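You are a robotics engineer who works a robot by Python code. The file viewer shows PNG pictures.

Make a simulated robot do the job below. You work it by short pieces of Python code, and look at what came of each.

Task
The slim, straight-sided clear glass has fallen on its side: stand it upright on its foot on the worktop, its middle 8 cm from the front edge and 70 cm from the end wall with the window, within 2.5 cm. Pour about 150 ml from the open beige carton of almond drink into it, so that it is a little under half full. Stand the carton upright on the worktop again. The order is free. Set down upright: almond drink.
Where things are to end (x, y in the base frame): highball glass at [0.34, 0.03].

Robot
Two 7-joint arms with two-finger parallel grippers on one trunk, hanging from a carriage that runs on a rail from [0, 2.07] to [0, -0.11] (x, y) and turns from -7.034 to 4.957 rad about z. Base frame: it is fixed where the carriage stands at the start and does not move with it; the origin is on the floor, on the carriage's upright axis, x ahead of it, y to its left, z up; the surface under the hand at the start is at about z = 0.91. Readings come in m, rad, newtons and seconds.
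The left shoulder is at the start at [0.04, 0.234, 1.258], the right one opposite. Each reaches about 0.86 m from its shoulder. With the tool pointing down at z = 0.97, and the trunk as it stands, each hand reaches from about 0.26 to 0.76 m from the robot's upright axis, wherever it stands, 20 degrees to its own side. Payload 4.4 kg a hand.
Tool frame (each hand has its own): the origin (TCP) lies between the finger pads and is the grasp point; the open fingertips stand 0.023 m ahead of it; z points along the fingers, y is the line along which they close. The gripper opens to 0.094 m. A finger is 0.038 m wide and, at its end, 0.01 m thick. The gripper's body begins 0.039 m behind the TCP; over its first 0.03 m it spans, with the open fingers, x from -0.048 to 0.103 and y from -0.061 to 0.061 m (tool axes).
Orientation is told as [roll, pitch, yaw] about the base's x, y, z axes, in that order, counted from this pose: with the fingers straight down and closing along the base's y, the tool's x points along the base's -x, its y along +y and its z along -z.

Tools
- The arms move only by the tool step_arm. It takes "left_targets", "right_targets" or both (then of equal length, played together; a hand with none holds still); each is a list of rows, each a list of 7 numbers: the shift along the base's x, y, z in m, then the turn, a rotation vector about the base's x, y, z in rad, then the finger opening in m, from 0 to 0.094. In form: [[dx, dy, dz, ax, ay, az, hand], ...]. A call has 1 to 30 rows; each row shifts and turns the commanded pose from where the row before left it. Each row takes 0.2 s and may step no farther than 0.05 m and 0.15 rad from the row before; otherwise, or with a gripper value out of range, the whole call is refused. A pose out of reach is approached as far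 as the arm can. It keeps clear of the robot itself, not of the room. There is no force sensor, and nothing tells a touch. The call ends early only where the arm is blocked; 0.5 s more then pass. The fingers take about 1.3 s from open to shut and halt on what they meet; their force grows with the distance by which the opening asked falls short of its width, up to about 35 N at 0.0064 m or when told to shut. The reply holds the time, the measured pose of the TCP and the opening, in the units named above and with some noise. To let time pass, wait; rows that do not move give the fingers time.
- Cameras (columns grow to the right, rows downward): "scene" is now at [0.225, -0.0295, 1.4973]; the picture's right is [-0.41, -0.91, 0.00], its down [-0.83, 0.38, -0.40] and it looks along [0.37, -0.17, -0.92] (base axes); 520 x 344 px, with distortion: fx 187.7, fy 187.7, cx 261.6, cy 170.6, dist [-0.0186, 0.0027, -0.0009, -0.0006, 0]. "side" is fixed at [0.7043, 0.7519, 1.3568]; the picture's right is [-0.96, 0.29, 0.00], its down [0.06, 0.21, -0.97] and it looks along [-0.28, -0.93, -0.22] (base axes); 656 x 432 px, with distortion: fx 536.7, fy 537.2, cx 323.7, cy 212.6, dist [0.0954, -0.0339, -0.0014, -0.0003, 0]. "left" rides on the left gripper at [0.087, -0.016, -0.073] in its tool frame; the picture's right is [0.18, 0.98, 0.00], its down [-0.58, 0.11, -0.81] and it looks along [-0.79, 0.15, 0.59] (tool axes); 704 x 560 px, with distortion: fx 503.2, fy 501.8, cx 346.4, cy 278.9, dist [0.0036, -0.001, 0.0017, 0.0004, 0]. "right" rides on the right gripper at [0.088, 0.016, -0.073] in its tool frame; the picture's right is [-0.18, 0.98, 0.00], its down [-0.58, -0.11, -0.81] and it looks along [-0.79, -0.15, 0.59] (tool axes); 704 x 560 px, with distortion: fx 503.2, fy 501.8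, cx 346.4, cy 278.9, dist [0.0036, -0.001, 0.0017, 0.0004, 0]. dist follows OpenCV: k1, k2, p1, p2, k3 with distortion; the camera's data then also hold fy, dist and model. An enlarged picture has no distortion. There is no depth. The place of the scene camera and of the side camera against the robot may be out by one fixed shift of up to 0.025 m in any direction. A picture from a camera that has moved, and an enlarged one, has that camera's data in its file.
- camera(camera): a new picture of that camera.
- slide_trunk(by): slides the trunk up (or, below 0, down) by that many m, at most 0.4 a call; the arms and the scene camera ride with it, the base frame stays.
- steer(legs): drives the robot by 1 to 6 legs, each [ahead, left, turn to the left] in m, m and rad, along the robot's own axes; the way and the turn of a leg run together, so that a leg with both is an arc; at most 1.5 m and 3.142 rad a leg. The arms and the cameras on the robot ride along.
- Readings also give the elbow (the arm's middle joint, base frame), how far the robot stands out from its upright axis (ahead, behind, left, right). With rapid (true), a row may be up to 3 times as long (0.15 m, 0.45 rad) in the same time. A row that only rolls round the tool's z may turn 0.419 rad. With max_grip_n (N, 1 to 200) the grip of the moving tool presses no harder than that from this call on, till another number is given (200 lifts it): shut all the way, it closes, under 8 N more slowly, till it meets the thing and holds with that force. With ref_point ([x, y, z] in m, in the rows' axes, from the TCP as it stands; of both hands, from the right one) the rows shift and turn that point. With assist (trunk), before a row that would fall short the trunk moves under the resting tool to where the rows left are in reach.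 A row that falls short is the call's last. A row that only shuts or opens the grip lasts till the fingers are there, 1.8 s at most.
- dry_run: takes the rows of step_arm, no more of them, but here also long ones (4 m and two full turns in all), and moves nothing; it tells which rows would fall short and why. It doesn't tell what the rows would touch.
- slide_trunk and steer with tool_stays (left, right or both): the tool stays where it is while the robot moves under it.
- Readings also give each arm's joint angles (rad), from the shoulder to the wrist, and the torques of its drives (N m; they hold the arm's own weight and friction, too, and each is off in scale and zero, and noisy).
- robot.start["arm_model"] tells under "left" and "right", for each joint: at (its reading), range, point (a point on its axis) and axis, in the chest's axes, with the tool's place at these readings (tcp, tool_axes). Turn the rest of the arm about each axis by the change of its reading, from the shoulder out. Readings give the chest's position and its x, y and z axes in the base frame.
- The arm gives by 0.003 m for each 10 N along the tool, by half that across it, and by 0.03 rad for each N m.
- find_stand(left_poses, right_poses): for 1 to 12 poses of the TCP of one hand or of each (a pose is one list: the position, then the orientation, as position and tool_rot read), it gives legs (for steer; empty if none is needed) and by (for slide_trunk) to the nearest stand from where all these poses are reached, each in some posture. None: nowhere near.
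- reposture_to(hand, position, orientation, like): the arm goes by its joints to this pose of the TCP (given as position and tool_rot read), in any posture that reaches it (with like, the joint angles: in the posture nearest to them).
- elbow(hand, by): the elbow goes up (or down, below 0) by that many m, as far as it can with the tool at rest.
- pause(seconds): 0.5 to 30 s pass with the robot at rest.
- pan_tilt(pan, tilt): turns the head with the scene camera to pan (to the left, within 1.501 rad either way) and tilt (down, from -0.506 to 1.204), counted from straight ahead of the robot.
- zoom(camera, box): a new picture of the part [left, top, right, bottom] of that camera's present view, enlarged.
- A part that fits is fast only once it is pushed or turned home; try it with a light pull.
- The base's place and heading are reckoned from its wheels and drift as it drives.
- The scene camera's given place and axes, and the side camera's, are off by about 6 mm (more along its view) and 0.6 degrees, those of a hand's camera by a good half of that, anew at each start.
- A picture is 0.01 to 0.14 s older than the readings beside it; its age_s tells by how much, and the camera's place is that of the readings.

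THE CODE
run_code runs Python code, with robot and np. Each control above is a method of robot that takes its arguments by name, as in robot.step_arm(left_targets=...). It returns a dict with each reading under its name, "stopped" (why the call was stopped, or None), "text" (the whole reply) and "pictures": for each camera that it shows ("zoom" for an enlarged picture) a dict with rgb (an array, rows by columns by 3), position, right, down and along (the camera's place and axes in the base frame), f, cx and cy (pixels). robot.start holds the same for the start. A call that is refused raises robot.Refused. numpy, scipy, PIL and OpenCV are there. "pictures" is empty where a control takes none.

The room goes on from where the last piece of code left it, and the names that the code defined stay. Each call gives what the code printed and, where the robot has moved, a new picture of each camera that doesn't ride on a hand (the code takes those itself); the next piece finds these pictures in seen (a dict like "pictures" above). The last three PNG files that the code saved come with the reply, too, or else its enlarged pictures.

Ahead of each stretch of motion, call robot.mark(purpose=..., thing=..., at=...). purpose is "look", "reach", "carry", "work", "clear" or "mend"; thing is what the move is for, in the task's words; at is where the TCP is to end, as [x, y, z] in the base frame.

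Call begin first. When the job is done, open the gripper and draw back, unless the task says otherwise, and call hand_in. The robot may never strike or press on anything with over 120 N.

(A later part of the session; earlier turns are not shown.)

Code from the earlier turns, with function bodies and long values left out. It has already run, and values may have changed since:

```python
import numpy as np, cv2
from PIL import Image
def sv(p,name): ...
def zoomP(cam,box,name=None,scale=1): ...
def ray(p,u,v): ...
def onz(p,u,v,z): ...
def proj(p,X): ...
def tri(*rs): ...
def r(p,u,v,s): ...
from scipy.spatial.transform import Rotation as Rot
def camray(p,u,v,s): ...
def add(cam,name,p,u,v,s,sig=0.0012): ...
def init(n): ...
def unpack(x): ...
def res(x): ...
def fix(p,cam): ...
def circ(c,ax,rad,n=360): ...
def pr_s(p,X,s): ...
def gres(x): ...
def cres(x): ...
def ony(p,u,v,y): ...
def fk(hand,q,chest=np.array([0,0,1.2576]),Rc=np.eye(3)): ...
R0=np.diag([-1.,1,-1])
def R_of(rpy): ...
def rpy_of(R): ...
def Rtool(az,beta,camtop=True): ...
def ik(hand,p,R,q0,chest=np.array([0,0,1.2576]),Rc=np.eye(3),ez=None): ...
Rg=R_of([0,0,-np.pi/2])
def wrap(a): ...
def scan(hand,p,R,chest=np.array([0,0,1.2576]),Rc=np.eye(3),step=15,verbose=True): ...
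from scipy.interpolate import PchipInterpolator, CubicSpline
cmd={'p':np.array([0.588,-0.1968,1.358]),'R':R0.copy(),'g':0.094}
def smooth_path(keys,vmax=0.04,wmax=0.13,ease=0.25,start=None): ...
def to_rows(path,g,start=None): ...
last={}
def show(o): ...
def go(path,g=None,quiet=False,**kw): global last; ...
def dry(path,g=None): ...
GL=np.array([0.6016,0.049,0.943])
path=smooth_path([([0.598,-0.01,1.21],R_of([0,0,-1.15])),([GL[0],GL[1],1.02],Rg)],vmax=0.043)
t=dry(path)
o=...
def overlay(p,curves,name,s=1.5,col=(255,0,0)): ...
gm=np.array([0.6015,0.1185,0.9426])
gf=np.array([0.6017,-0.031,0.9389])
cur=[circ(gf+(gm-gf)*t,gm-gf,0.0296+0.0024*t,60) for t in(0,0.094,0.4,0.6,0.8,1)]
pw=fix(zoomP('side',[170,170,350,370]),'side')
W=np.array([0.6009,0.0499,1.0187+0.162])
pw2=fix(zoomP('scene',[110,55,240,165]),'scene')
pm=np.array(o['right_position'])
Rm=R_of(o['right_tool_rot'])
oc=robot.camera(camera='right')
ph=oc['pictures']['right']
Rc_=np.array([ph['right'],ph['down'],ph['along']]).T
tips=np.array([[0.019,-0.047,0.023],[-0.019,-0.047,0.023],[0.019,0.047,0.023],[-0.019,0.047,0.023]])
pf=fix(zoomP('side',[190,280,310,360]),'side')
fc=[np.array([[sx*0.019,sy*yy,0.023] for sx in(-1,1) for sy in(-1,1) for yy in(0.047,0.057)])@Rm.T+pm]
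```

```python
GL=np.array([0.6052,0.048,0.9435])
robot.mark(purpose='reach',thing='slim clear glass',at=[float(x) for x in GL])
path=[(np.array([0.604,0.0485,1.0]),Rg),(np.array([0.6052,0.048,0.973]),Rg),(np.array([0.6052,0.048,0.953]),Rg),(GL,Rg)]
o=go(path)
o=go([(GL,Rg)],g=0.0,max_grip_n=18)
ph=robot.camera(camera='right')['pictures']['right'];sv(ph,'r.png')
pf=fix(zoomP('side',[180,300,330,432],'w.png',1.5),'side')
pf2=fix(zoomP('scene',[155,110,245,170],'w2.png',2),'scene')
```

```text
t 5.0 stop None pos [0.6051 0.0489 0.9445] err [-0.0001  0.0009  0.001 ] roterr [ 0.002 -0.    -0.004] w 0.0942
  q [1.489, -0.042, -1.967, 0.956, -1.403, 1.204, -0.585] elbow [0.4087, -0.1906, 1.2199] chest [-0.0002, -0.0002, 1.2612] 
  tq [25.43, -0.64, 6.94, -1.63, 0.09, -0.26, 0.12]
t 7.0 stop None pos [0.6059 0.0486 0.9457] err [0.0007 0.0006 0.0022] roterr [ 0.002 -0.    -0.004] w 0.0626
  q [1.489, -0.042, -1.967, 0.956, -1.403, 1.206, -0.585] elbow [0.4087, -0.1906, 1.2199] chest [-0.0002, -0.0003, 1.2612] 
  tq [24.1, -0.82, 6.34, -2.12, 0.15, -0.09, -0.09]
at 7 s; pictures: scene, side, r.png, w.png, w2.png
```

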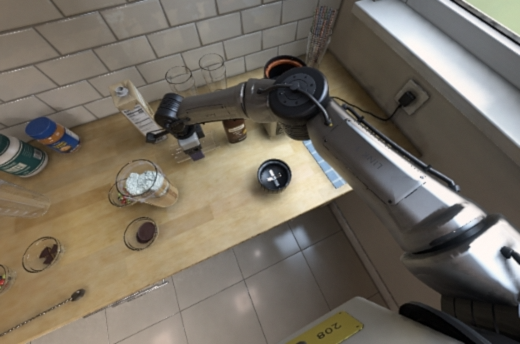

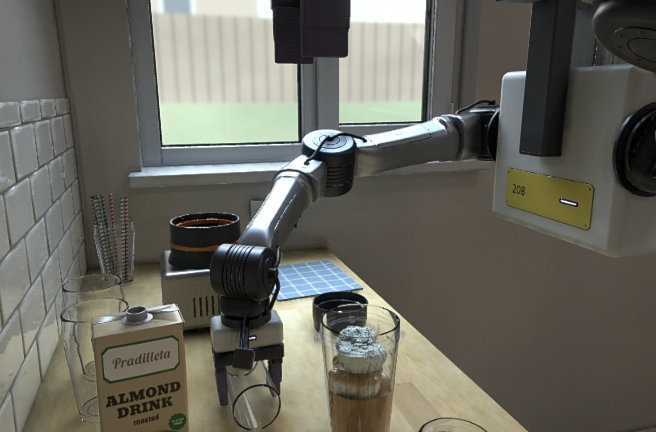

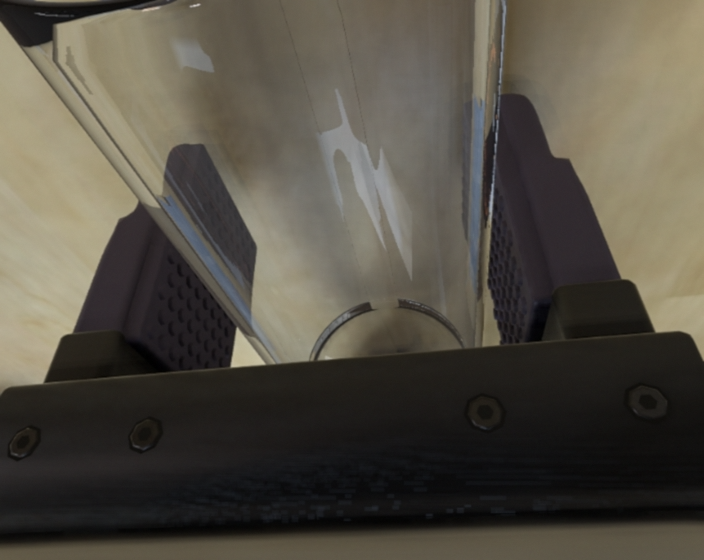

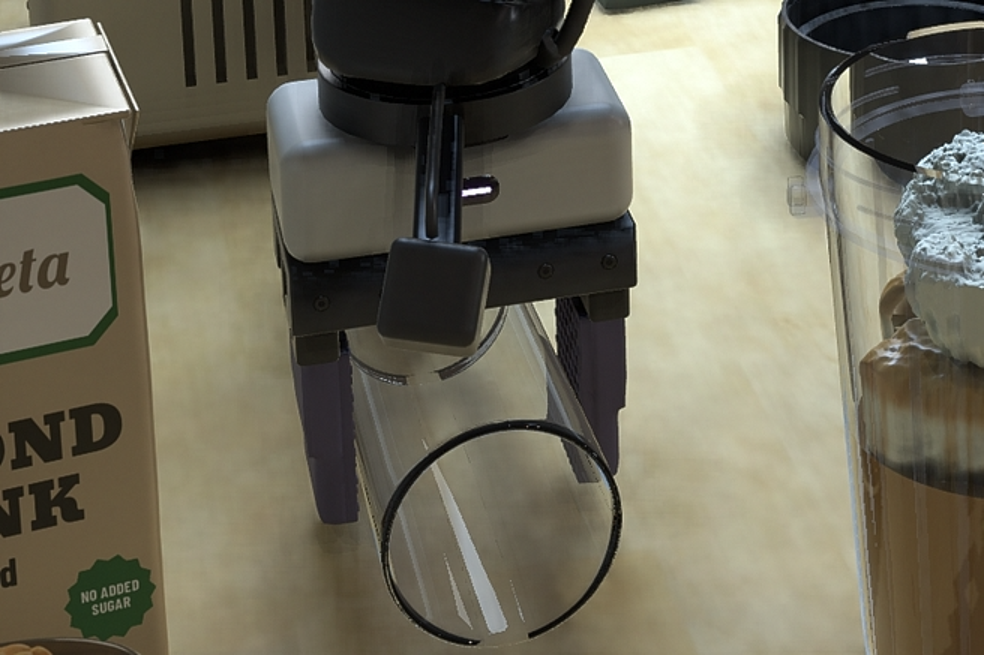

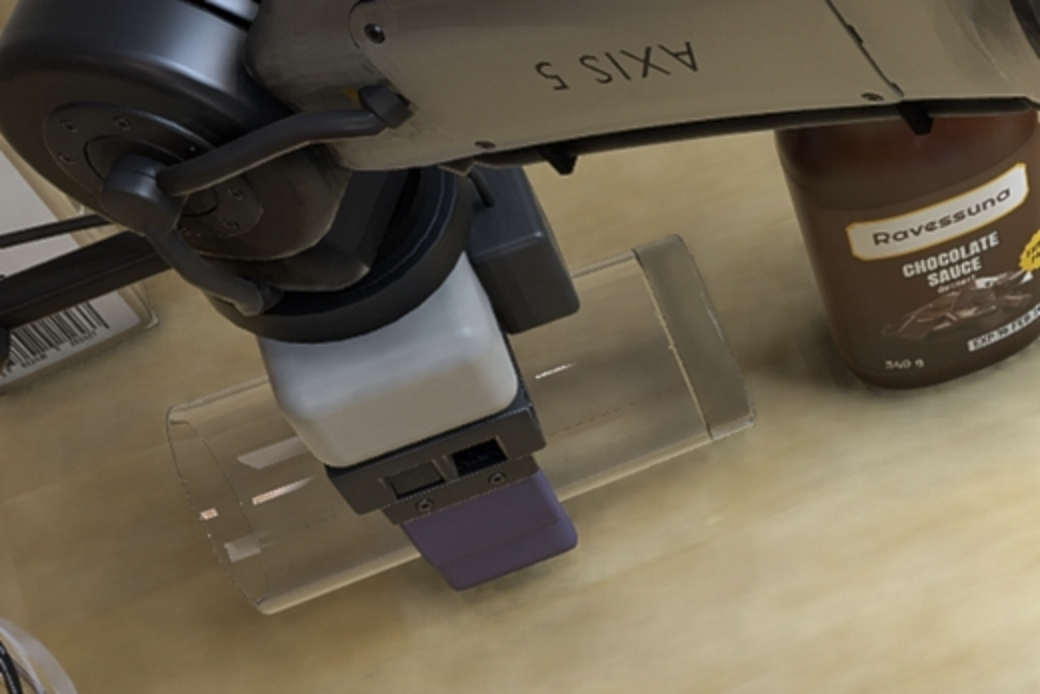

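```python
def boxpts(lo,hi,n=5):
    g=np.array(np.meshgrid(*[np.linspace(a,b,n) for a,b in zip(lo,hi)])).reshape(3,-1).T
    return g
def handpts(w):
    h=w/2
    return np.vstack([boxpts([-.019,h,-.039],[.019,h+.014,.023]),boxpts([-.019,-h-.014,-.039],[.019,-h,.023]),
      boxpts([-.026,-.052,-.095],[.026,.052,-.039],7),boxpts([-.05,-.02,-.085],[-.026,.02,-.044]),
      boxpts([.072,0.0,-.098],[.106,.034,-.058]),boxpts([.03,0.0,-.108],[.08,.022,-.088],3)]+
      [circ([0,0,z],[0,0,1],.037,16) for z in(-.1,-.12,-.14)])
glass_t=np.vstack([circ([x,0,0.004],[1,0,0],0.033,24) for x in np.linspace(-0.081,0.069,8)])
OB={'cup':(0.484,0.1795,0.057,1.078),'sauce':(0.599,-0.100,0.037,1.085),'blade':(0.397,-0.1466,0.052,0.965),'pint1':(0.80,0.007,0.044,1.06),'pint2':(0.815,-0.109,0.044,1.06),
    'bowl':(0.393,0.262,0.05,0.955),'bowl2':(0.524,0.295,0.05,0.955),'blender':(0.63,-0.29,0.115,1.11)}
CC=np.array([0.7385,0.1612]);CY=np.radians(6.4)
def d_cyl(X,c):
    dr=np.linalg.norm(X[:,:2]-c[:2],axis=1)-c[2];dz=X[:,2]-c[3]
    return np.where((dr<0)&(dz<0),np.maximum(dr,dz),np.hypot(np.maximum(dr,0),np.maximum(dz,0)))
def d_carton(X):
    Rz=Rot.from_euler('z',CY).as_matrix();L=(X-np.r_[CC,1.0055])@Rz
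    q=np.abs(L)-[0.046,0.0295,0.0955]
    return np.linalg.norm(np.maximum(q,0),axis=1)+np.minimum(q.max(1),0)
def elbow_at(w,sw,sh=np.array([0.04,-0.2344,1.261])):
    L1,L2=0.3758,0.3269;D=np.linalg.norm(w-sh);n=(w-sh)/D
    a=(L1**2-L2**2+D*D)/(2*D);h=np.sqrt(max(L1**2-a*a,0))
    dn=np.array([0,0,-1.])+n*n[2];dn/=np.linalg.norm(dn);out=np.cross(dn,n)
    if out[1]>0:out=-out
    return sh+a*n+h*(np.cos(np.radians(sw))*dn+np.sin(np.radians(sw))*out)
def clear(path,pts,obs=None,carton=True,sw=80,verbose=True):
    obs=obs or OB;worst={}
    for i,(p,R) in enumerate(path):
        X=pts@R.T+p;w=p-0.162*R[:,2];e=elbow_at(w,sw)
        arm=w+np.outer(np.linspace(0,1,12),e-w);rad=np.r_[0.052,np.linspace(0.04,0.055,11)]
        ds={k:min(d_cyl(X,np.array(c)).min(),(d_cyl(arm,np.array(c))-rad).min()) for k,c in obs.items()}
        if carton: ds['carton']=d_carton(X).min()
        ds['table']=X[:,2].min()-0.91;ds['wall']=0.865-X[:,0].max()
        for k,v in ds.items():
            if k not in worst or v<worst[k][0]:worst[k]=(round(float(v),3),i)
    if verbose:print(worst)
    return worst
def slerp(Ra,Rb,t): return (Rot.from_rotvec(Rot.from_matrix(Rb@Ra.T).as_rotvec()*t)).as_matrix()@Ra
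Rpl=Rtool(60,0.9)
PL=np.array([0.34-0.002,0.03-0.0035,0.991])
path=smooth_path([([0.602,0.046,1.0],Rg),([0.555,0.03,1.11],slerp(Rg,Rpl,0.1)),([0.47,0.02,1.125],slerp(Rg,Rpl,0.42)),([0.38,0.022,1.08],slerp(Rg,Rpl,0.82)),(PL+[0,0,0.02],Rpl)],vmax=0.035,wmax=0.12)
print(len(path));clear(path,np.vstack([handpts(0.063),glass_t]))
print(dry(path))
qq=np.array(o['right_joint angles'])
for p,R in path:
    s=ik('right',p,R,qq);qq=s[0];print(p.round(3),qq.round(2),s[1],s[2],s[3].round(2))
```

```text
23
{'cup': (0.038, 7), 'sauce': (0.015, 6), 'blade': (0.043, 22), 'pint1': (0.1, 0), 'pint2': (0.149, 1), 'bowl': (0.156, 22), 'bowl2': (0.126, 0), 'blender': (0.073, 0), 'carton': (0.054, 0), 'table': (0.006, 0), 'wall': (0.208, 0)}
every row is in reach
[0.605 0.048 0.953] [ 1.51 -0.03 -1.96  0.98 -1.4   1.22 -0.58] 0.0 0.0 [ 0.41 -0.19  1.22]
[0.605 0.048 0.966] [ 1.53 -0.02 -1.95  1.   -1.39  1.23 -0.57] 0.0 0.0 [ 0.41 -0.2   1.23]
[0.603 0.047 0.984] [ 1.56 -0.01 -1.94  1.04 -1.38  1.25 -0.55] 0.0 0.0 [ 0.41 -0.2   1.24]
[0.601 0.046 1.006] [ 1.6   0.01 -1.93  1.08 -1.37  1.27 -0.54] 0.0 0.0 [ 0.41 -0.21  1.26]
[0.595 0.043 1.036] [ 1.65  0.04 -1.91  1.16 -1.35  1.29 -0.5 ] 0.0 0.0 [ 0.42 -0.22  1.28]
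[0.582 0.038 1.071] [ 1.71  0.11 -1.88  1.27 -1.33  1.28 -0.44] 0.0 0.0 [ 0.41 -0.24  1.3 ]
[0.566 0.033 1.1  ] [ 1.76  0.17 -1.85  1.39 -1.33  1.26 -0.37] 0.0 0.0 [ 0.41 -0.27  1.32]
[0.55  0.029 1.112] [ 1.78  0.23 -1.83  1.5  -1.34  1.2  -0.3 ] 0.0 0.0 [ 0.41 -0.29  1.33]
[0.533 0.026 1.117] [ 1.78  0.29 -1.81  1.62 -1.38  1.12 -0.22] 0.0 0.0 [ 0.4  -0.31  1.33]
[0.514 0.023 1.121] [ 1.78  0.37 -1.8   1.75 -1.44  1.01 -0.11] 0.0 0.0 [ 0.39 -0.34  1.32]
[0.494 0.021 1.124] [ 1.76  0.44 -1.78  1.88 -1.55  0.9   0.02] 0.0 0.0 [ 0.39 -0.36  1.32]
[0.476 0.02  1.125] [ 1.73  0.5  -1.77  1.99 -1.68  0.81  0.16] 0.0 0.0 [ 0.38 -0.39  1.31]
[0.459 0.02  1.124] [ 1.68  0.54 -1.74  2.08 -1.85  0.75  0.31] 0.0 0.0 [ 0.37 -0.4   1.29]
[0.443 0.02  1.12 ] [ 1.59  0.59 -1.69  2.16 -2.05  0.72  0.46] 0.0 0.0 [ 0.37 -0.42  1.26]
[0.428 0.02  1.114] [ 1.47  0.62 -1.63  2.23 -2.26  0.71  0.59] 0.0 0.0 [ 0.36 -0.43  1.22]
[0.412 0.021 1.105] [ 1.33  0.65 -1.56  2.29 -2.47  0.72  0.69] 0.0 0.0 [ 0.35 -0.43  1.18]
[0.397 0.021 1.094] [ 1.17  0.66 -1.49  2.34 -2.68  0.71  0.76] 0.0 0.0 [ 0.33 -0.44  1.14]
[0.382 0.022 1.082] [ 0.99  0.67 -1.41  2.37 -2.86  0.69  0.79] 0.0 0.0 [ 0.31 -0.44  1.09]
[0.369 0.023 1.068] [ 0.65  0.62 -1.17  2.38 -2.86  0.68  0.55] 0.0 0.0 [ 0.25 -0.43  1.01]
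[0.358 0.024 1.05 ] [ 0.42  0.56 -1.02  2.36 -2.86  0.62  0.37] 0.0 0.0 [ 0.19 -0.41  0.96]
[0.349 0.025 1.033] [ 0.27  0.52 -0.95  2.34 -2.86  0.53  0.25] 0.0 0.0 [ 0.15 -0.4   0.94]
[0.342 0.026 1.02 ] [ 0.18  0.5  -0.92  2.31 -2.86  0.45  0.18] 0.0 0.0 [ 0.12 -0.39  0.93]
[0.338 0.026 1.011] [ 0.13  0.49 -0.91  2.29 -2.86  0.39  0.14] 0.0 0.0 [ 0.1  -0.39  0.92]
at 7 s; pictures: scene, side
```

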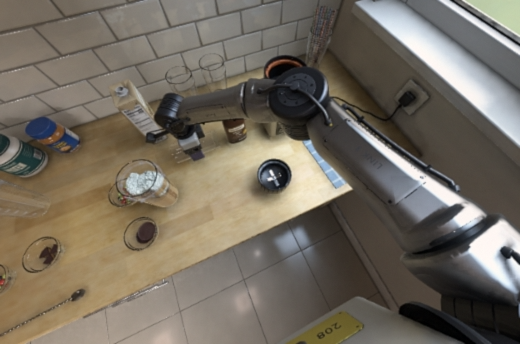

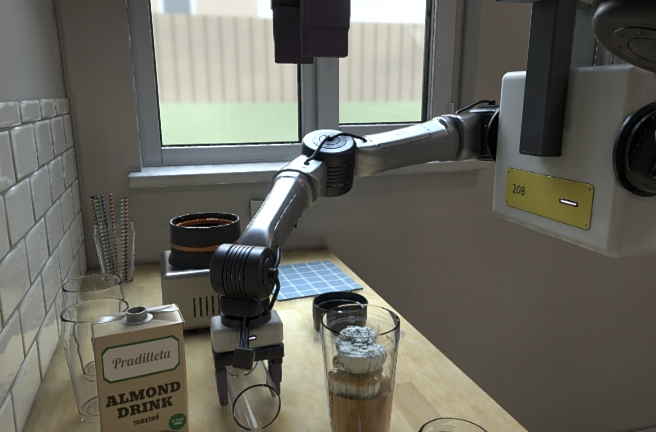

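```python
CH=np.array([0,0,1.2612])
qnow=np.array(o['right_joint angles'])
pA=np.array([0.585,0.043,1.10])
qA=ik('right',pA,Rg,qnow,chest=CH)[0];print(qA)
HP=np.vstack([handpts(0.063),glass_t])
for az in (60,70):
  Rpl=Rtool(az,0.9)
  sols=scan('right',PL+[0,0,0.05],Rpl,chest=CH,step=10,verbose=False)
  for sw,e,qq,alt,ok in sols:
    if sw in(90,110):
        print(az,sw,e.round(2),alt.round(2),ok)
        jp=[fk('right',qA+(alt-qA)*t,CH)[:2] for t in np.linspace(0,1,21)]
        clear(jp,HP,sw=100)
        if az==60 and sw==110:
            for p,R in jp[::2]:print('   ',p.round(3),R[:,2].round(2),R[:,0].round(2))
```

```text
[ 1.7482  0.0635 -1.8685  1.2125 -1.2997  1.3708 -0.4758]
60 90 [ 0.33 -0.42  1.12] [ 1.15  0.6  -1.97  2.35 -0.83 -0.84 -1.36] [True, True]
{'cup': (-0.049, 6), 'sauce': (0.025, 0), 'blade': (0.037, 16), 'pint1': (0.127, 0), 'pint2': (0.169, 0), 'bowl': (0.081, 11), 'bowl2': (0.106, 6), 'blender': (0.071, 9), 'carton': (0.08, 0), 'table': (0.007, 10), 'wall': (0.228, 0)}
60 110 [ 0.38 -0.37  1.2 ] [ 1.45  0.44 -2.3   2.35 -0.89 -1.1  -1.09] [True, True]
{'cup': (-0.051, 6), 'sauce': (0.025, 0), 'blade': (0.041, 16), 'pint1': (0.127, 0), 'pint2': (0.169, 0), 'bowl': (0.076, 11), 'bowl2': (0.1, 6), 'blender': (0.076, 10), 'carton': (0.08, 0), 'table': (0.007, 11), 'wall': (0.228, 0)}
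    [0.585 0.043 1.1  ] [-0.  0. -1.] [-0.  1. -0.]
    [0.564 0.066 1.065] [-0.    0.19 -0.98] [-0.11  0.98  0.19]
    [0.537 0.085 1.038] [-0.02  0.37 -0.93] [-0.18  0.91  0.37]
    [0.506 0.101 1.019] [-0.05  0.54 -0.84] [-0.22  0.81  0.54]
    [0.472 0.111 1.008] [-0.06  0.69 -0.72] [-0.23  0.69  0.69]
    [0.44  0.114 1.004] [-0.05  0.82 -0.57] [-0.21  0.55  0.81]
    [0.411 0.111 1.007] [-0.01  0.91 -0.42] [-0.17  0.41  0.89]
    [0.386 0.101 1.014] [ 0.07  0.96 -0.28] [-0.12  0.28  0.95]
    [0.366 0.083 1.023] [ 0.19  0.97 -0.15] [-0.08  0.17  0.98]
    [0.351 0.058 1.033] [ 0.34  0.94 -0.06] [-0.03  0.08  1.  ]
    [0.338 0.026 1.041] [ 0.5   0.87 -0.02] [0.01 0.01 1.  ]
70 90 [ 0.32 -0.44  1.12] [ 1.14  0.66 -1.91  2.31 -0.92 -0.57 -1.26] [True, True]
{'cup': (-0.037, 7), 'sauce': (0.025, 0), 'blade': (0.031, 17), 'pint1': (0.127, 0), 'pint2': (0.169, 0), 'bowl': (0.094, 10), 'bowl2': (0.113, 6), 'blender': (0.068, 10), 'carton': (0.08, 0), 'table': (0.002, 11), 'wall': (0.228, 0)}
70 110 [ 0.37 -0.4   1.2 ] [ 1.45  0.51 -2.26  2.31 -1.04 -0.85 -0.97] [True, True]
{'cup': (-0.041, 8), 'sauce': (0.025, 0), 'blade': (0.034, 17), 'pint1': (0.127, 0), 'pint2': (0.169, 0), 'bowl': (0.091, 10), 'bowl2': (0.107, 7), 'blender': (0.071, 10), 'carton': (0.08, 0), 'table': (0.0, 12), 'wall': (0.228, 0)}
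at 7 s; pictures: none, as the robot has not moved
```

```python
def simpath(path,q0,verbose=True,chest=None):
    qq=np.array(q0);out=[]
    for p,R in path:
        s=ik('right',p,R,qq,chest=CH if chest is None else chest);qq=s[0];out.append(s)
        if verbose:print(p.round(3),qq.round(2),s[1],s[2],s[3].round(2))
    return out
Rpl=Rtool(68,0.9)
PL=np.array([0.34-0.0015,0.03-0.0037,0.991])
path=smooth_path([([0.603,0.047,1.0],Rg),([0.555,0.04,1.12],Rtool(90,80)),([0.48,0.03,1.13],Rtool(90,50)),([0.41,0.026,1.10],Rtool(88,20)),([0.36,0.026,1.06],Rtool(78,5)),(PL+[0,0,0.02],Rpl)],vmax=0.037,wmax=0.125)
print(len(path));clear(path,HP,sw=100)
_=simpath(path,qnow)
rows=to_rows(path,0.0)
z=Rpl[:,2]
print(robot.dry_run(right_targets=rows)['text'])
for ang in(1.0,):
    extra=[[0,0,0]+list(z*ang)+[0.0]]*min(5,30-len(rows))
    print(len(rows),robot.dry_run(right_targets=rows+extra)['text'])
```

```text
23
{'cup': (0.035, 6), 'sauce': (0.026, 5), 'blade': (0.033, 22), 'pint1': (0.1, 0), 'pint2': (0.149, 1), 'bowl': (0.156, 21), 'bowl2': (0.126, 0), 'blender': (0.085, 0), 'carton': (0.054, 1), 'table': (0.006, 0), 'wall': (0.208, 0)}
[0.605 0.048 0.953] [ 1.5  -0.04 -1.96  0.97 -1.4   1.21 -0.58] 0.0 0.0 [ 0.41 -0.19  1.22]
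[0.605 0.048 0.968] [ 1.53 -0.03 -1.95  1.   -1.39  1.23 -0.57] 0.0 0.0 [ 0.41 -0.2   1.23]
[0.604 0.047 0.987] [ 1.56 -0.01 -1.94  1.03 -1.38  1.25 -0.56] 0.0 0.0 [ 0.41 -0.2   1.25]
[0.602 0.047 1.011] [ 1.6   0.   -1.93  1.07 -1.37  1.27 -0.54] 0.0 0.0 [ 0.41 -0.21  1.26]
[0.595 0.045 1.044] [ 1.66  0.04 -1.9   1.15 -1.34  1.29 -0.51] 0.0 0.0 [ 0.41 -0.22  1.28]
[0.581 0.044 1.083] [ 1.72  0.1  -1.86  1.26 -1.31  1.3  -0.46] 0.0 0.0 [ 0.41 -0.24  1.31]
[0.564 0.041 1.112] [ 1.75  0.16 -1.82  1.37 -1.29  1.27 -0.42] 0.0 0.0 [ 0.41 -0.26  1.32]
[0.549 0.039 1.122] [ 1.76  0.22 -1.79  1.46 -1.29  1.22 -0.38] 0.0 0.0 [ 0.41 -0.28  1.32]
[0.533 0.037 1.125] [ 1.75  0.28 -1.76  1.57 -1.3   1.14 -0.34] 0.0 0.0 [ 0.4  -0.31  1.32]
[0.515 0.034 1.128] [ 1.72  0.36 -1.73  1.68 -1.31  1.04 -0.32] 0.0 0.0 [ 0.4  -0.34  1.31]
[0.497 0.032 1.129] [ 1.68  0.43 -1.7   1.78 -1.33  0.92 -0.3 ] 0.0 0.0 [ 0.39 -0.36  1.3 ]
[0.48 0.03 1.13] [ 1.63  0.5  -1.67  1.87 -1.36  0.81 -0.28] 0.0 0.0 [ 0.38 -0.39  1.28]
[0.465 0.029 1.128] [ 1.58  0.55 -1.65  1.94 -1.39  0.7  -0.28] 0.0 0.0 [ 0.38 -0.4   1.26]
[0.449 0.028 1.122] [ 1.52  0.6  -1.64  2.01 -1.43  0.58 -0.27] 0.0 0.0 [ 0.37 -0.42  1.24]
[0.434 0.027 1.114] [ 1.45  0.64 -1.63  2.06 -1.49  0.46 -0.27] 0.0 0.0 [ 0.36 -0.43  1.22]
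[0.418 0.026 1.104] [ 1.37  0.67 -1.63  2.11 -1.56  0.34 -0.26] 0.0 0.0 [ 0.35 -0.44  1.2 ]
[0.4   0.026 1.094] [ 1.25  0.69 -1.59  2.16 -1.74  0.25 -0.17] 0.0 0.0 [ 0.33 -0.45  1.16]
[0.381 0.026 1.081] [ 0.97  0.7  -1.39  2.22 -2.04  0.28 -0.02] 0.0 0.0 [ 0.3  -0.45  1.09]
[0.365 0.026 1.066] [ 0.74  0.68 -1.24  2.25 -2.25  0.3   0.04] 0.0 0.0 [ 0.26 -0.45  1.04]
[0.354 0.026 1.051] [ 0.57  0.65 -1.15  2.27 -2.38  0.32  0.05] 0.0 0.0 [ 0.22 -0.44  1.  ]
[0.347 0.026 1.035] [ 0.44  0.62 -1.08  2.27 -2.49  0.31  0.05] 0.0 0.0 [ 0.19 -0.43  0.98]
[0.342 0.026 1.021] [ 0.34  0.59 -1.04  2.26 -2.57  0.3   0.04] 0.0 0.0 [ 0.16 -0.42  0.96]
[0.338 0.026 1.011] [ 0.27  0.57 -1.01  2.25 -2.61  0.3   0.03] 0.0 0.0 [ 0.14 -0.42  0.95]
every row is in reach
23 every row is in reach
at 7 s; pictures: scene, side
```

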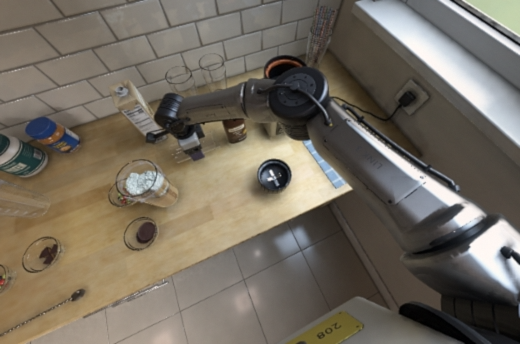

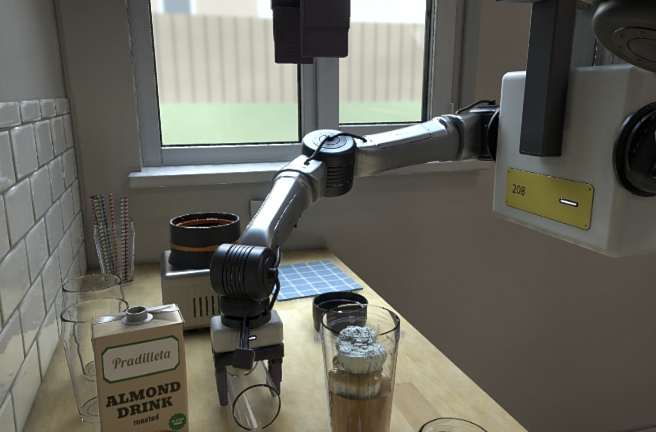

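```python
path=smooth_path([([0.603,0.047,1.0],Rg),([0.555,0.04,1.125],Rtool(90,80)),([0.48,0.02,1.135],Rtool(88,52)),([0.42,0.0,1.12],Rtool(86,30))],vmax=0.038,wmax=0.125,ease=0.2)
print(len(path));clear(path,HP,sw=100)
sim=simpath(path,qnow,False);print(sim[-1])
qA=sim[-1][0]
sols=scan('right',PL+[0,0,0.025],Rpl,chest=CH,step=10,verbose=False)
for sw,e,qq,alt,ok in sols:
    if sw in(90,100,110):
        print(sw,e.round(2),alt.round(2),ok)
        jp=[fk('right',qA+(alt-qA)*t,CH)[:2] for t in np.linspace(0,1,11)]
        clear(jp,HP,sw=100)
        if sw==100:
            for p,R in jp:print('   ',p.round(3),R[:,2].round(2),R[:,0].round(2))
t=dry(path);print(t)
if 'every row' in t:
    robot.mark(purpose='carry',thing='slim clear glass',at=[float(x) for x in PL])
    o=go(path)
    ph=robot.camera(camera='right')['pictures']['right'];sv(ph,'r.png')
```

```text
15
{'cup': (0.035, 4), 'sauce': (0.027, 3), 'blade': (0.102, 14), 'pint1': (0.1, 0), 'pint2': (0.149, 0), 'bowl': (0.181, 0), 'bowl2': (0.127, 0), 'blender': (0.085, 0), 'carton': (0.054, 0), 'table': (0.009, 0), 'wall': (0.208, 0)}
(array([ 1.4828,  0.7203, -1.6571,  2.1625, -1.6049,  0.4436, -0.117 ]), np.float64(0.0), 0.0, array([ 0.3407, -0.4579,  1.2319]), array([ 0.4102, -0.14  ,  1.2009]))
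90 [ 0.32 -0.44  1.11] [ 1.1   0.64 -1.94  2.26 -1.   -0.61 -1.22] [True, True]
{'cup': (0.088, 4), 'sauce': (0.107, 0), 'blade': (0.033, 9), 'pint1': (0.292, 0), 'pint2': (0.313, 0), 'bowl': (0.147, 8), 'bowl2': (0.229, 7), 'blender': (0.116, 3), 'carton': (0.251, 0), 'table': (0.024, 10), 'wall': (0.395, 0)}
100 [ 0.35 -0.42  1.15] [ 1.26  0.58 -2.12  2.26 -1.06 -0.75 -1.08] [True, True]
{'cup': (0.084, 4), 'sauce': (0.107, 0), 'blade': (0.034, 9), 'pint1': (0.292, 0), 'pint2': (0.313, 0), 'bowl': (0.144, 8), 'bowl2': (0.228, 7), 'blender': (0.116, 3), 'carton': (0.251, 0), 'table': (0.024, 10), 'wall': (0.395, 0)}
    [ 0.42 -0.    1.12] [ 0.06  0.86 -0.5 ] [0.03 0.5  0.87]
    [0.404 0.012 1.11 ] [ 0.01  0.91 -0.42] [0.02 0.42 0.91]
    [0.39  0.021 1.102] [-0.01  0.94 -0.34] [0.01 0.34 0.94]
    [0.378 0.028 1.094] [-0.02  0.96 -0.26] [0.02 0.26 0.96]
    [0.368 0.034 1.087] [-0.01  0.98 -0.19] [0.02 0.19 0.98]
    [0.36  0.037 1.078] [ 0.03  0.99 -0.12] [0.03 0.12 0.99]
    [0.353 0.039 1.069] [ 0.07  1.   -0.07] [0.03 0.06 1.  ]
    [0.349 0.039 1.058] [ 0.14  0.99 -0.03] [0.03 0.02 1.  ]
    [0.345 0.037 1.046] [ 0.21  0.98 -0.01] [0.02 0.   1.  ]
    [0.342 0.032 1.032] [ 0.29  0.96 -0.  ] [ 0.02 -0.    1.  ]
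    [0.339 0.026 1.016] [ 0.37  0.93 -0.02] [0.01 0.01 1.  ]
110 [ 0.37 -0.39  1.18] [ 1.4   0.49 -2.29  2.26 -1.08 -0.9  -0.97] [True, True]
{'cup': (0.08, 4), 'sauce': (0.107, 0), 'blade': (0.035, 9), 'pint1': (0.292, 0), 'pint2': (0.313, 0), 'bowl': (0.14, 7), 'bowl2': (0.226, 7), 'blender': (0.117, 4), 'carton': (0.251, 0), 'table': (0.024, 10), 'wall': (0.395, 0)}
every row is in reach
t 10.5 stop None pos [ 0.4198 -0.0003  1.1214] err [-0.0002 -0.0003  0.0014] roterr [-0.003 -0.003  0.001] w 0.0083
  q [1.487, 0.719, -1.665, 2.164, -1.616, 0.44, -0.108] elbow [0.3409, -0.4575, 1.237] chest [-0.0006, -0.0006, 1.2634] 
  tq [17.91, 0.28, 9.26, 1.25, 0.19, -1.04, 0.04]
at 11 s; pictures: scene, side, r.png
```

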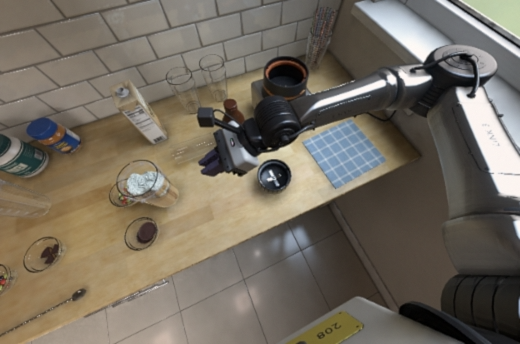

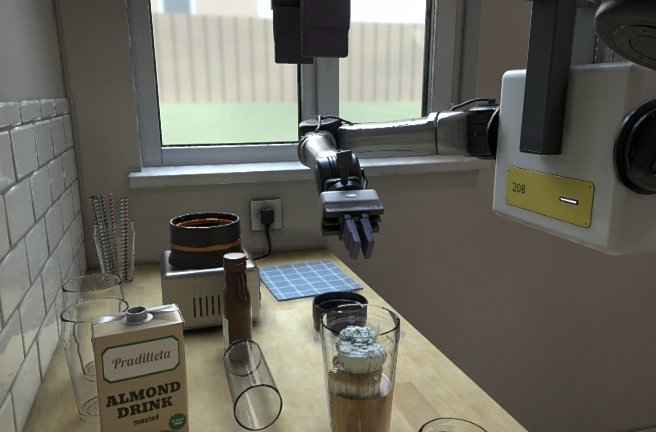

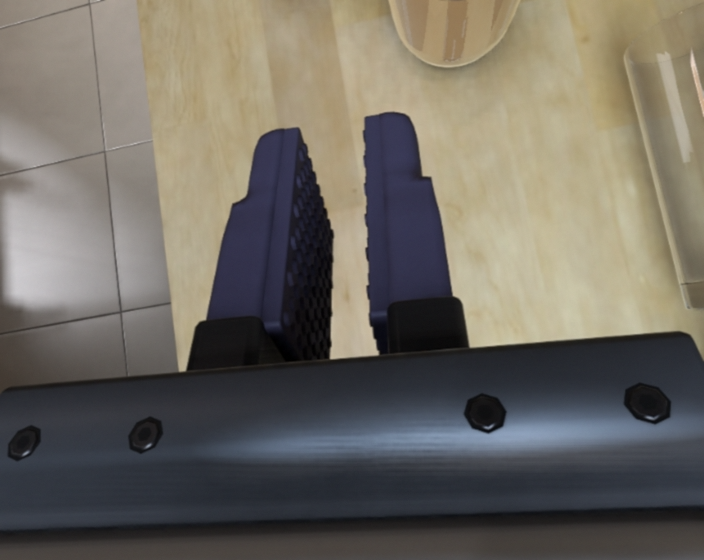

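```python
ps2=fix(zoomP('side',[195,325,315,432]),'side');pg2=fix(zoomP('scene',[155,110,245,170]),'scene')
overlay(ps2,[cur[0],cur[-1]],'w.png',1.5);overlay(pg2,[cur[0],cur[-1]],'w2.png',2)
print(o['text'])
```

```text
time_s: 10.5
left_position: [0.5684, 0.2578, 1.3977]
left_tool_rot: [0.002, -0.002, 0.0]
left_gripper_width: 0.094
left_joint angles: [2.049, 0.613, -1.515, 1.246, -1.286, 2.0, -2.435]
left_joint torques: [27.25, -5.38, 6.18, -0.71, 0.13, 0.05, -0.11]
left_elbow: [0.3248, 0.4225, 1.4138]
right_position: [0.4198, -0.0003, 1.1214]
right_tool_rot: [0.006, 1.044, -1.634]
right_gripper_width: 0.0083
right_joint angles: [1.487, 0.719, -1.665, 2.164, -1.616, 0.44, -0.108]
right_joint torques: [17.91, 0.28, 9.26, 1.25, 0.19, -1.04, 0.04]
right_elbow: [0.3409, -0.4575, 1.237]
right joints allow a turn about the tool's z of: [3.142, -2.793]
trunk travel left (down, up): [-0.475, 0.295]
robot x, y, heading: [-0.0045, 0.0002, 0.001]
stands out: [0.624, 0.094, 0.496, 0.526]
chest position: [-0.0006, -0.0006, 1.2634]
chest axes: [[1.0, 0.0, 0.0], [0.0, 1.0, 0.0], [0.0, 0.0, 1.0]]
head pan, tilt: [-0.426, 1.157]
at 11 s; pictures: w.png, w2.png
```

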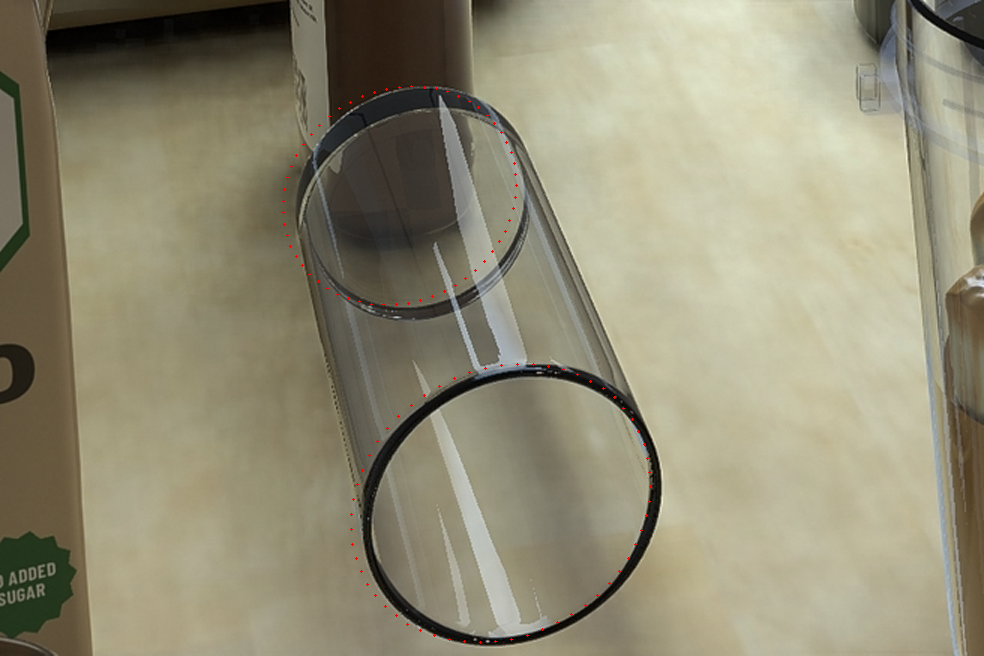

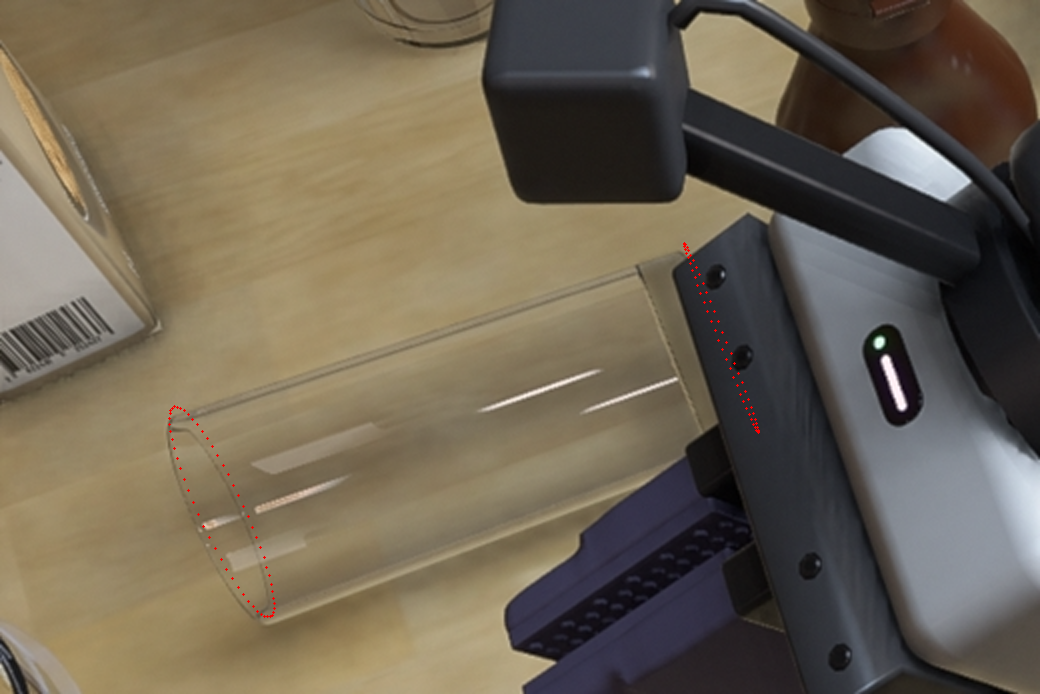

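```python
GL=np.array([0.6022,0.048,0.9425])
path=smooth_path([([0.50,0.025,1.125],Rtool(89,62)),([0.575,0.043,1.085],Rtool(90,86)),([0.6022,0.048,1.0],Rg),(GL,Rg)],vmax=0.04,wmax=0.13,ease=0.2)
print(len(path));clear(path,handpts(0.094),sw=100)
gs=[0.09]*len(path);gs[-1]=gs[-2]=0.078
t=dry(path,gs);print(t)
if 'every row' in t:
    robot.mark(purpose='mend',thing='slim clear glass',at=[float(x) for x in GL])
    o=go(path,gs,max_grip_n=200)
    o=go([(GL,Rg)],g=0.0,max_grip_n=25)
    o=robot.pause(seconds=0.5);show(o)
    ph=robot.camera(camera='right')['pictures']['right'];sv(ph,'r.png')
    pf=fix(zoomP('side',[180,300,330,432],'w.png',1.5),'side')
```

```text
15
{'cup': (0.062, 8), 'sauce': (0.03, 14), 'blade': (0.141, 0), 'pint1': (0.095, 14), 'pint2': (0.161, 11), 'bowl': (0.191, 14), 'bowl2': (0.12, 14), 'blender': (0.082, 14), 'carton': (0.056, 12), 'table': (0.009, 14), 'wall': (0.202, 14)}
every row is in reach
t 14.3 stop None pos [0.6037 0.0487 0.9433] err [0.0015 0.0007 0.0008] roterr [ 0.001  0.001 -0.   ] w 0.0776
  q [1.471, -0.038, -1.948, 0.956, -1.433, 1.208, -0.581] elbow [0.4097, -0.1915, 1.2203] chest [-0.0005, -0.0011, 1.2647] 
  tq [25.67, 0.23, 7.27, -1.17, 0.06, -0.31, 0.03]
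t 16.1 stop None pos [0.604  0.0485 0.9433] err [0.0018 0.0005 0.0008] roterr [ 0.001  0.001 -0.002] w 0.062
  q [1.471, -0.038, -1.948, 0.955, -1.431, 1.208, -0.583] elbow [0.4118, -0.1916, 1.2159] chest [-0.0006, -0.0011, 1.2648] 
  tq [25.18, -0.17, 7.05, -1.34, -0.23, -0.42, 0.05]
t 16.6 stop None pos [0.604  0.0485 0.9433] err [0.0018 0.0005 0.0008] roterr [ 0.001  0.001 -0.002] w 0.0621
  q [1.471, -0.038, -1.948, 0.955, -1.431, 1.208, -0.583] elbow [0.4114, -0.1908, 1.2188] chest [-0.0006, -0.001, 1.2647] 
  tq [25.02, 0.05, 6.33, -1.47, -0.13, -0.31, -0.07]
at 17 s; pictures: scene, side, r.png, w.png
```

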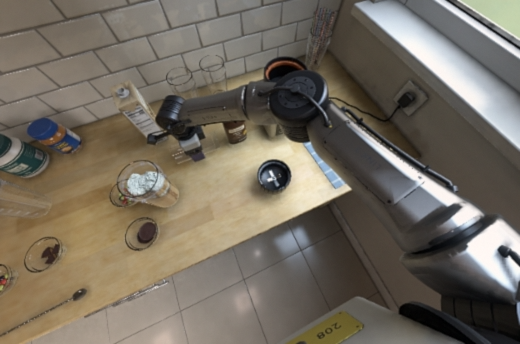

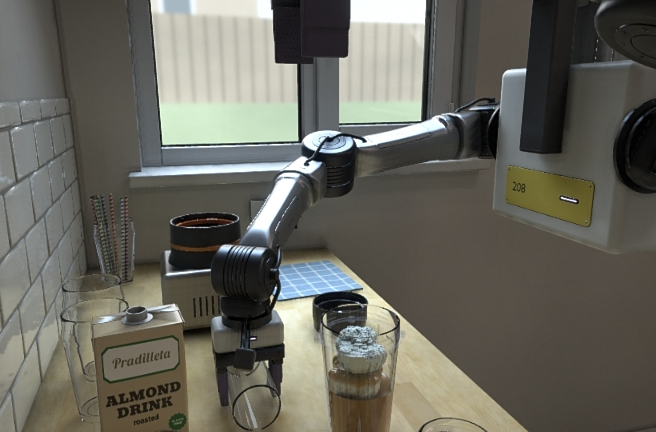

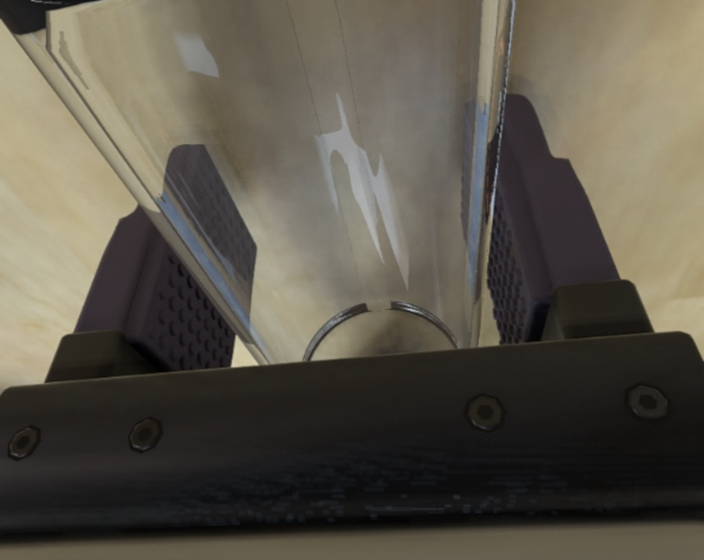

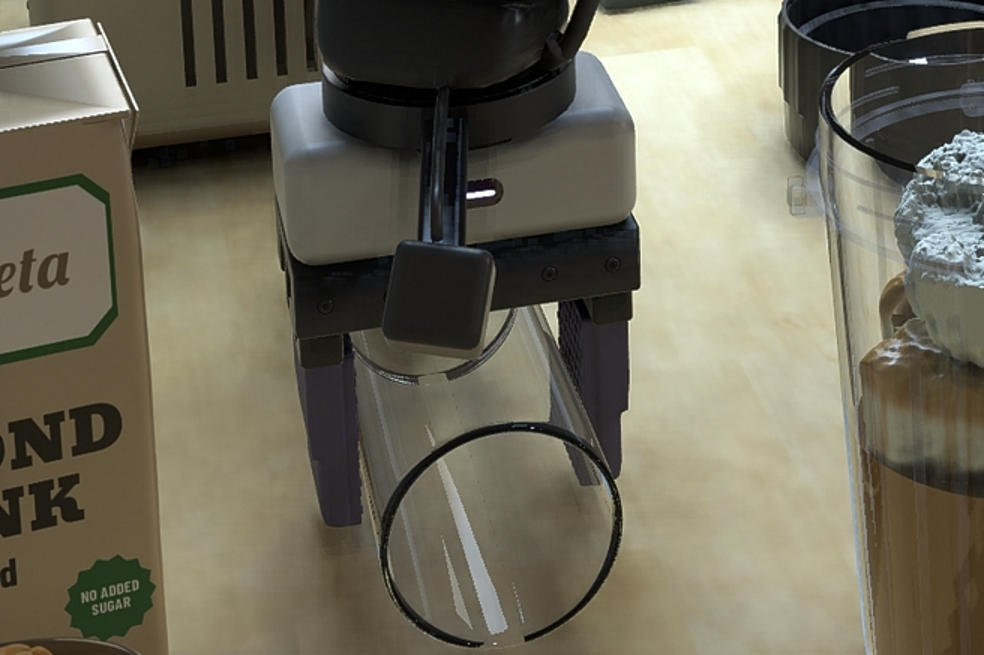

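```python
robot.mark(purpose='carry',thing='slim clear glass',at=[float(x) for x in PL])
o=go([(GL+[0,0,dz],Rg) for dz in(0.003,0.008,0.014,0.02)])
ph=robot.camera(camera='right')['pictures']['right'];sv(ph,'r.png')
pf=fix(zoomP('side',[180,300,330,432],'w.png',1.5),'side')
```

```text
t 17.8 stop None pos [0.6026 0.0482 0.9628] err [0.0004 0.0002 0.0003] roterr [ 0.003  0.001 -0.002] w 0.062
  q [1.506, -0.021, -1.936, 1.002, -1.424, 1.227, -0.56] elbow [0.4123, -0.1974, 1.2305] chest [-0.0006, -0.0011, 1.2647] 
  tq [25.35, -0.09, 7.86, -1.29, 0.18, -0.27, -0.03]
at 18 s; pictures: scene, side, r.png, w.png
```

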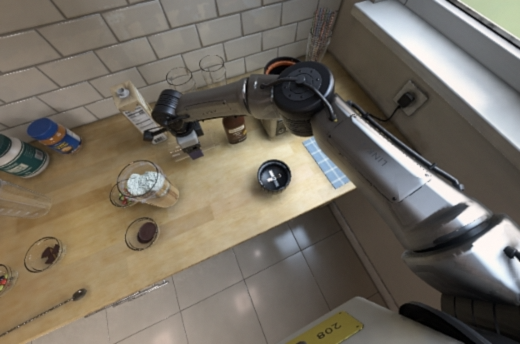

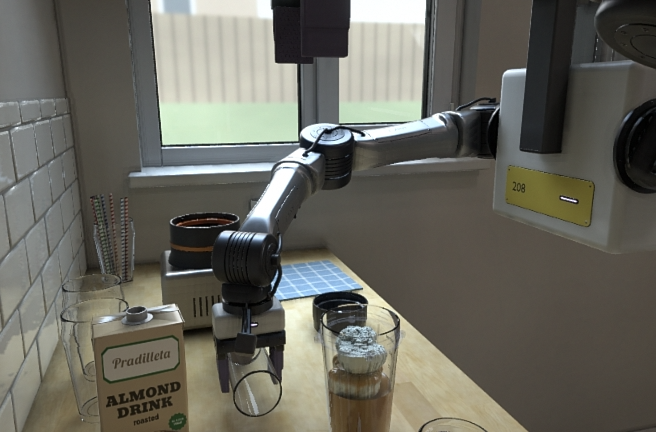

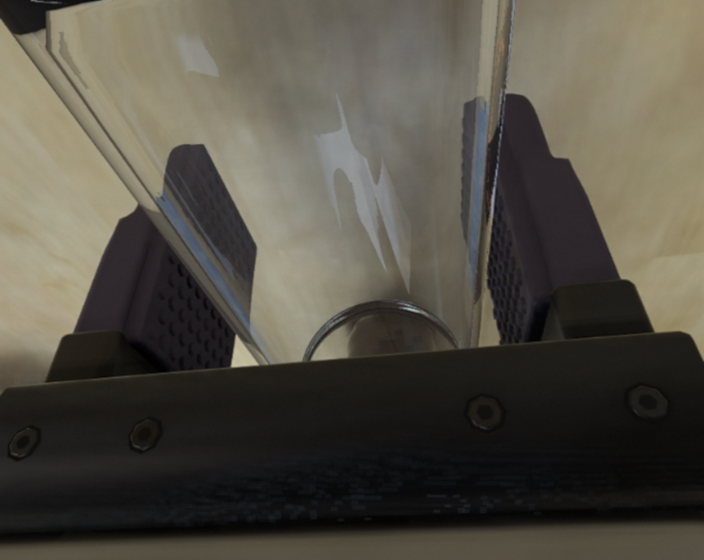

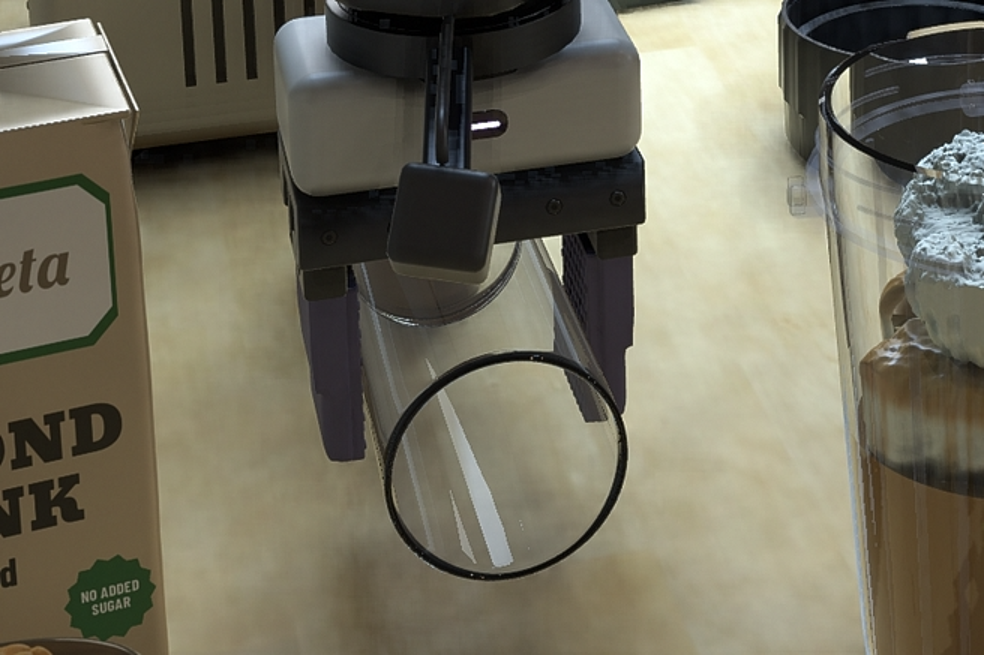

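```python
qnow=np.array(o['right_joint angles']);CH=np.array(o['chest position'])*[0,0,1]
def dense(path,k=3,start=None):
    st=start or cmd;p0,R0_=st['p'],st['R'];out=[]
    for p,R in path:
        for j in range(1,k+1):out.append((p0+(p-p0)*j/k,slerp(R0_,R,j/k)))
        p0,R0_=p,R
    return out
def sim2(path,q0,k=3,verbose=True,start=None):
    s=simpath(dense(path,k,start),q0,False)[k-1::k]
    if verbose:
        for (p,R),x in zip(path,s):print(p.round(3),x[0].round(2),x[1],x[2],x[3].round(2))
    return s
Rpl=Rtool(68,0.9)
PL=np.array([0.34-0.001,0.03-0.002,0.991])
best=None
for azm,pm_ in((92,8),(95,10),(98,10),(102,12)):
    path=smooth_path([([0.601,0.047,1.01],Rg),([0.555,0.04,1.125],Rtool(90,78)),([0.48,0.03,1.135],Rtool(90,50)),([0.42,0.03,1.12],Rtool((90+azm)/2,27)),([0.375,0.035,1.09],Rtool(azm,pm_)),([0.35,0.033,1.055],Rtool((azm+68)/2+2,1)),(PL+[0,0,0.02],Rpl)],vmax=0.037,wmax=0.125,ease=0.15)
    s=sim2(path,qnow,verbose=False);print(azm,pm_,len(path),s[-1][0].round(2),s[-1][3].round(2));clear(path,HP,sw=100)
```

```text
92 8 22 [ 0.19  0.52 -0.92  2.24 -2.41  0.34 -0.23] [ 0.12 -0.4   0.94]
{'cup': (0.035, 4), 'sauce': (0.026, 3), 'blade': (0.031, 19), 'pint1': (0.103, 0), 'pint2': (0.151, 0), 'bowl': (0.149, 18), 'bowl2': (0.134, 0), 'blender': (0.09, 0), 'carton': (0.057, 0), 'table': (0.019, 21), 'wall': (0.211, 0)}
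95 10 22 [ 0.18  0.52 -0.91  2.24 -2.39  0.35 -0.25] [ 0.12 -0.4   0.94]
{'cup': (0.035, 4), 'sauce': (0.026, 3), 'blade': (0.03, 19), 'pint1': (0.103, 0), 'pint2': (0.151, 0), 'bowl': (0.149, 17), 'bowl2': (0.134, 0), 'blender': (0.09, 0), 'carton': (0.057, 0), 'table': (0.019, 21), 'wall': (0.211, 0)}
98 10 23 [ 0.17  0.51 -0.9   2.24 -2.37  0.36 -0.27] [ 0.12 -0.4   0.93]
{'cup': (0.035, 4), 'sauce': (0.026, 3), 'blade': (0.029, 20), 'pint1': (0.103, 0), 'pint2': (0.151, 0), 'bowl': (0.149, 18), 'bowl2': (0.134, 0), 'blender': (0.09, 0), 'carton': (0.057, 0), 'table': (0.019, 22), 'wall': (0.211, 0)}
102 12 24 [ 0.17  0.51 -0.89  2.24 -2.36  0.36 -0.29] [ 0.12 -0.39  0.93]
{'cup': (0.036, 4), 'sauce': (0.026, 3), 'blade': (0.028, 21), 'pint1': (0.103, 0), 'pint2': (0.151, 0), 'bowl': (0.149, 19), 'bowl2': (0.134, 0), 'blender': (0.09, 0), 'carton': (0.057, 0), 'table': (0.019, 23), 'wall': (0.211, 0)}
at 18 s; pictures: none, as the robot has not moved
```

```python
path=smooth_path([([0.601,0.047,1.01],Rg),([0.555,0.04,1.125],Rtool(90,80)),([0.48,0.02,1.135],Rtool(88,52)),([0.42,0.0,1.12],Rtool(86,30))],vmax=0.036,wmax=0.125,ease=0.2)
clear(path,HP,sw=100)
robot.mark(purpose='carry',thing='slim clear glass',at=[float(x) for x in PL])
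o=go(path)
if o['stopped'] is None and 0.058<o['right_gripper_width']<0.065:
    qA=np.array(o['right_joint angles']);CH=np.array(o['chest position'])*[0,0,1]
    tgt=PL+[0,0,0.025]
    sols=scan('right',tgt,Rpl,chest=CH,step=10,verbose=False)
    like=[s for s in sols if s[0]==100][0][3]
    jp=[fk('right',qA+(like-qA)*t,CH)[:2] for t in np.linspace(0,1,11)]
    w=clear(jp,HP,sw=100);print(like)
    if min(v[0] for v in w.values())>0.015:
        o=robot.reposture_to(hand='right',position=[float(x) for x in tgt],orientation=[float(x) for x in rpy_of(Rpl)],like=[float(x) for x in like])
        cmd['p'],cmd['R']=tgt.copy(),Rpl.copy();show(o)
ph=robot.camera(camera='right')['pictures']['right'];sv(ph,'r.png')
pf=fix(zoomP('side',[340,245,520,375],'w.png',1.5),'side')
pf2=fix(zoomP('scene',[185,175,285,260],'w2.png',2),'scene')
```

```text
{'cup': (0.035, 4), 'sauce': (0.026, 3), 'blade': (0.102, 14), 'pint1': (0.103, 0), 'pint2': (0.151, 0), 'bowl': (0.179, 0), 'bowl2': (0.134, 0), 'blender': (0.09, 0), 'carton': (0.057, 0), 'table': (0.027, 0), 'wall': (0.211, 0)}
t 21.2 stop None pos [ 0.419  -0.0008  1.1236] err [-0.001  -0.0008  0.0036] roterr [-0.003 -0.002 -0.002] w 0.062
  q [1.461, 0.724, -1.616, 2.169, -1.618, 0.476, -0.103] elbow [0.3393, -0.4599, 1.2221] chest [0.0007, -0.0, 1.2586] 
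  tq [19.34, 0.31, 10.41, 1.41, 0.11, -1.35, -0.04]
{'cup': (0.084, 4), 'sauce': (0.108, 0), 'blade': (0.034, 9), 'pint1': (0.292, 0), 'pint2': (0.314, 0), 'bowl': (0.142, 8), 'bowl2': (0.226, 7), 'blender': (0.117, 3), 'carton': (0.252, 0), 'table': (0.024, 10), 'wall': (0.395, 0)}
[ 1.2673  0.5744 -2.1222  2.2651 -1.0437 -0.7567 -1.0882]
Traceback (most recent call last):
  File "code25", line 14, in <module>
    o=robot.reposture_to(hand='right',position=[float(x) for x in tgt],orientation=[float(x) for x in rpy_of(Rpl)],like=[float(x) for x in like])
Refused: it found no way there; nothing moved
at 21 s; pictures: scene, side
```

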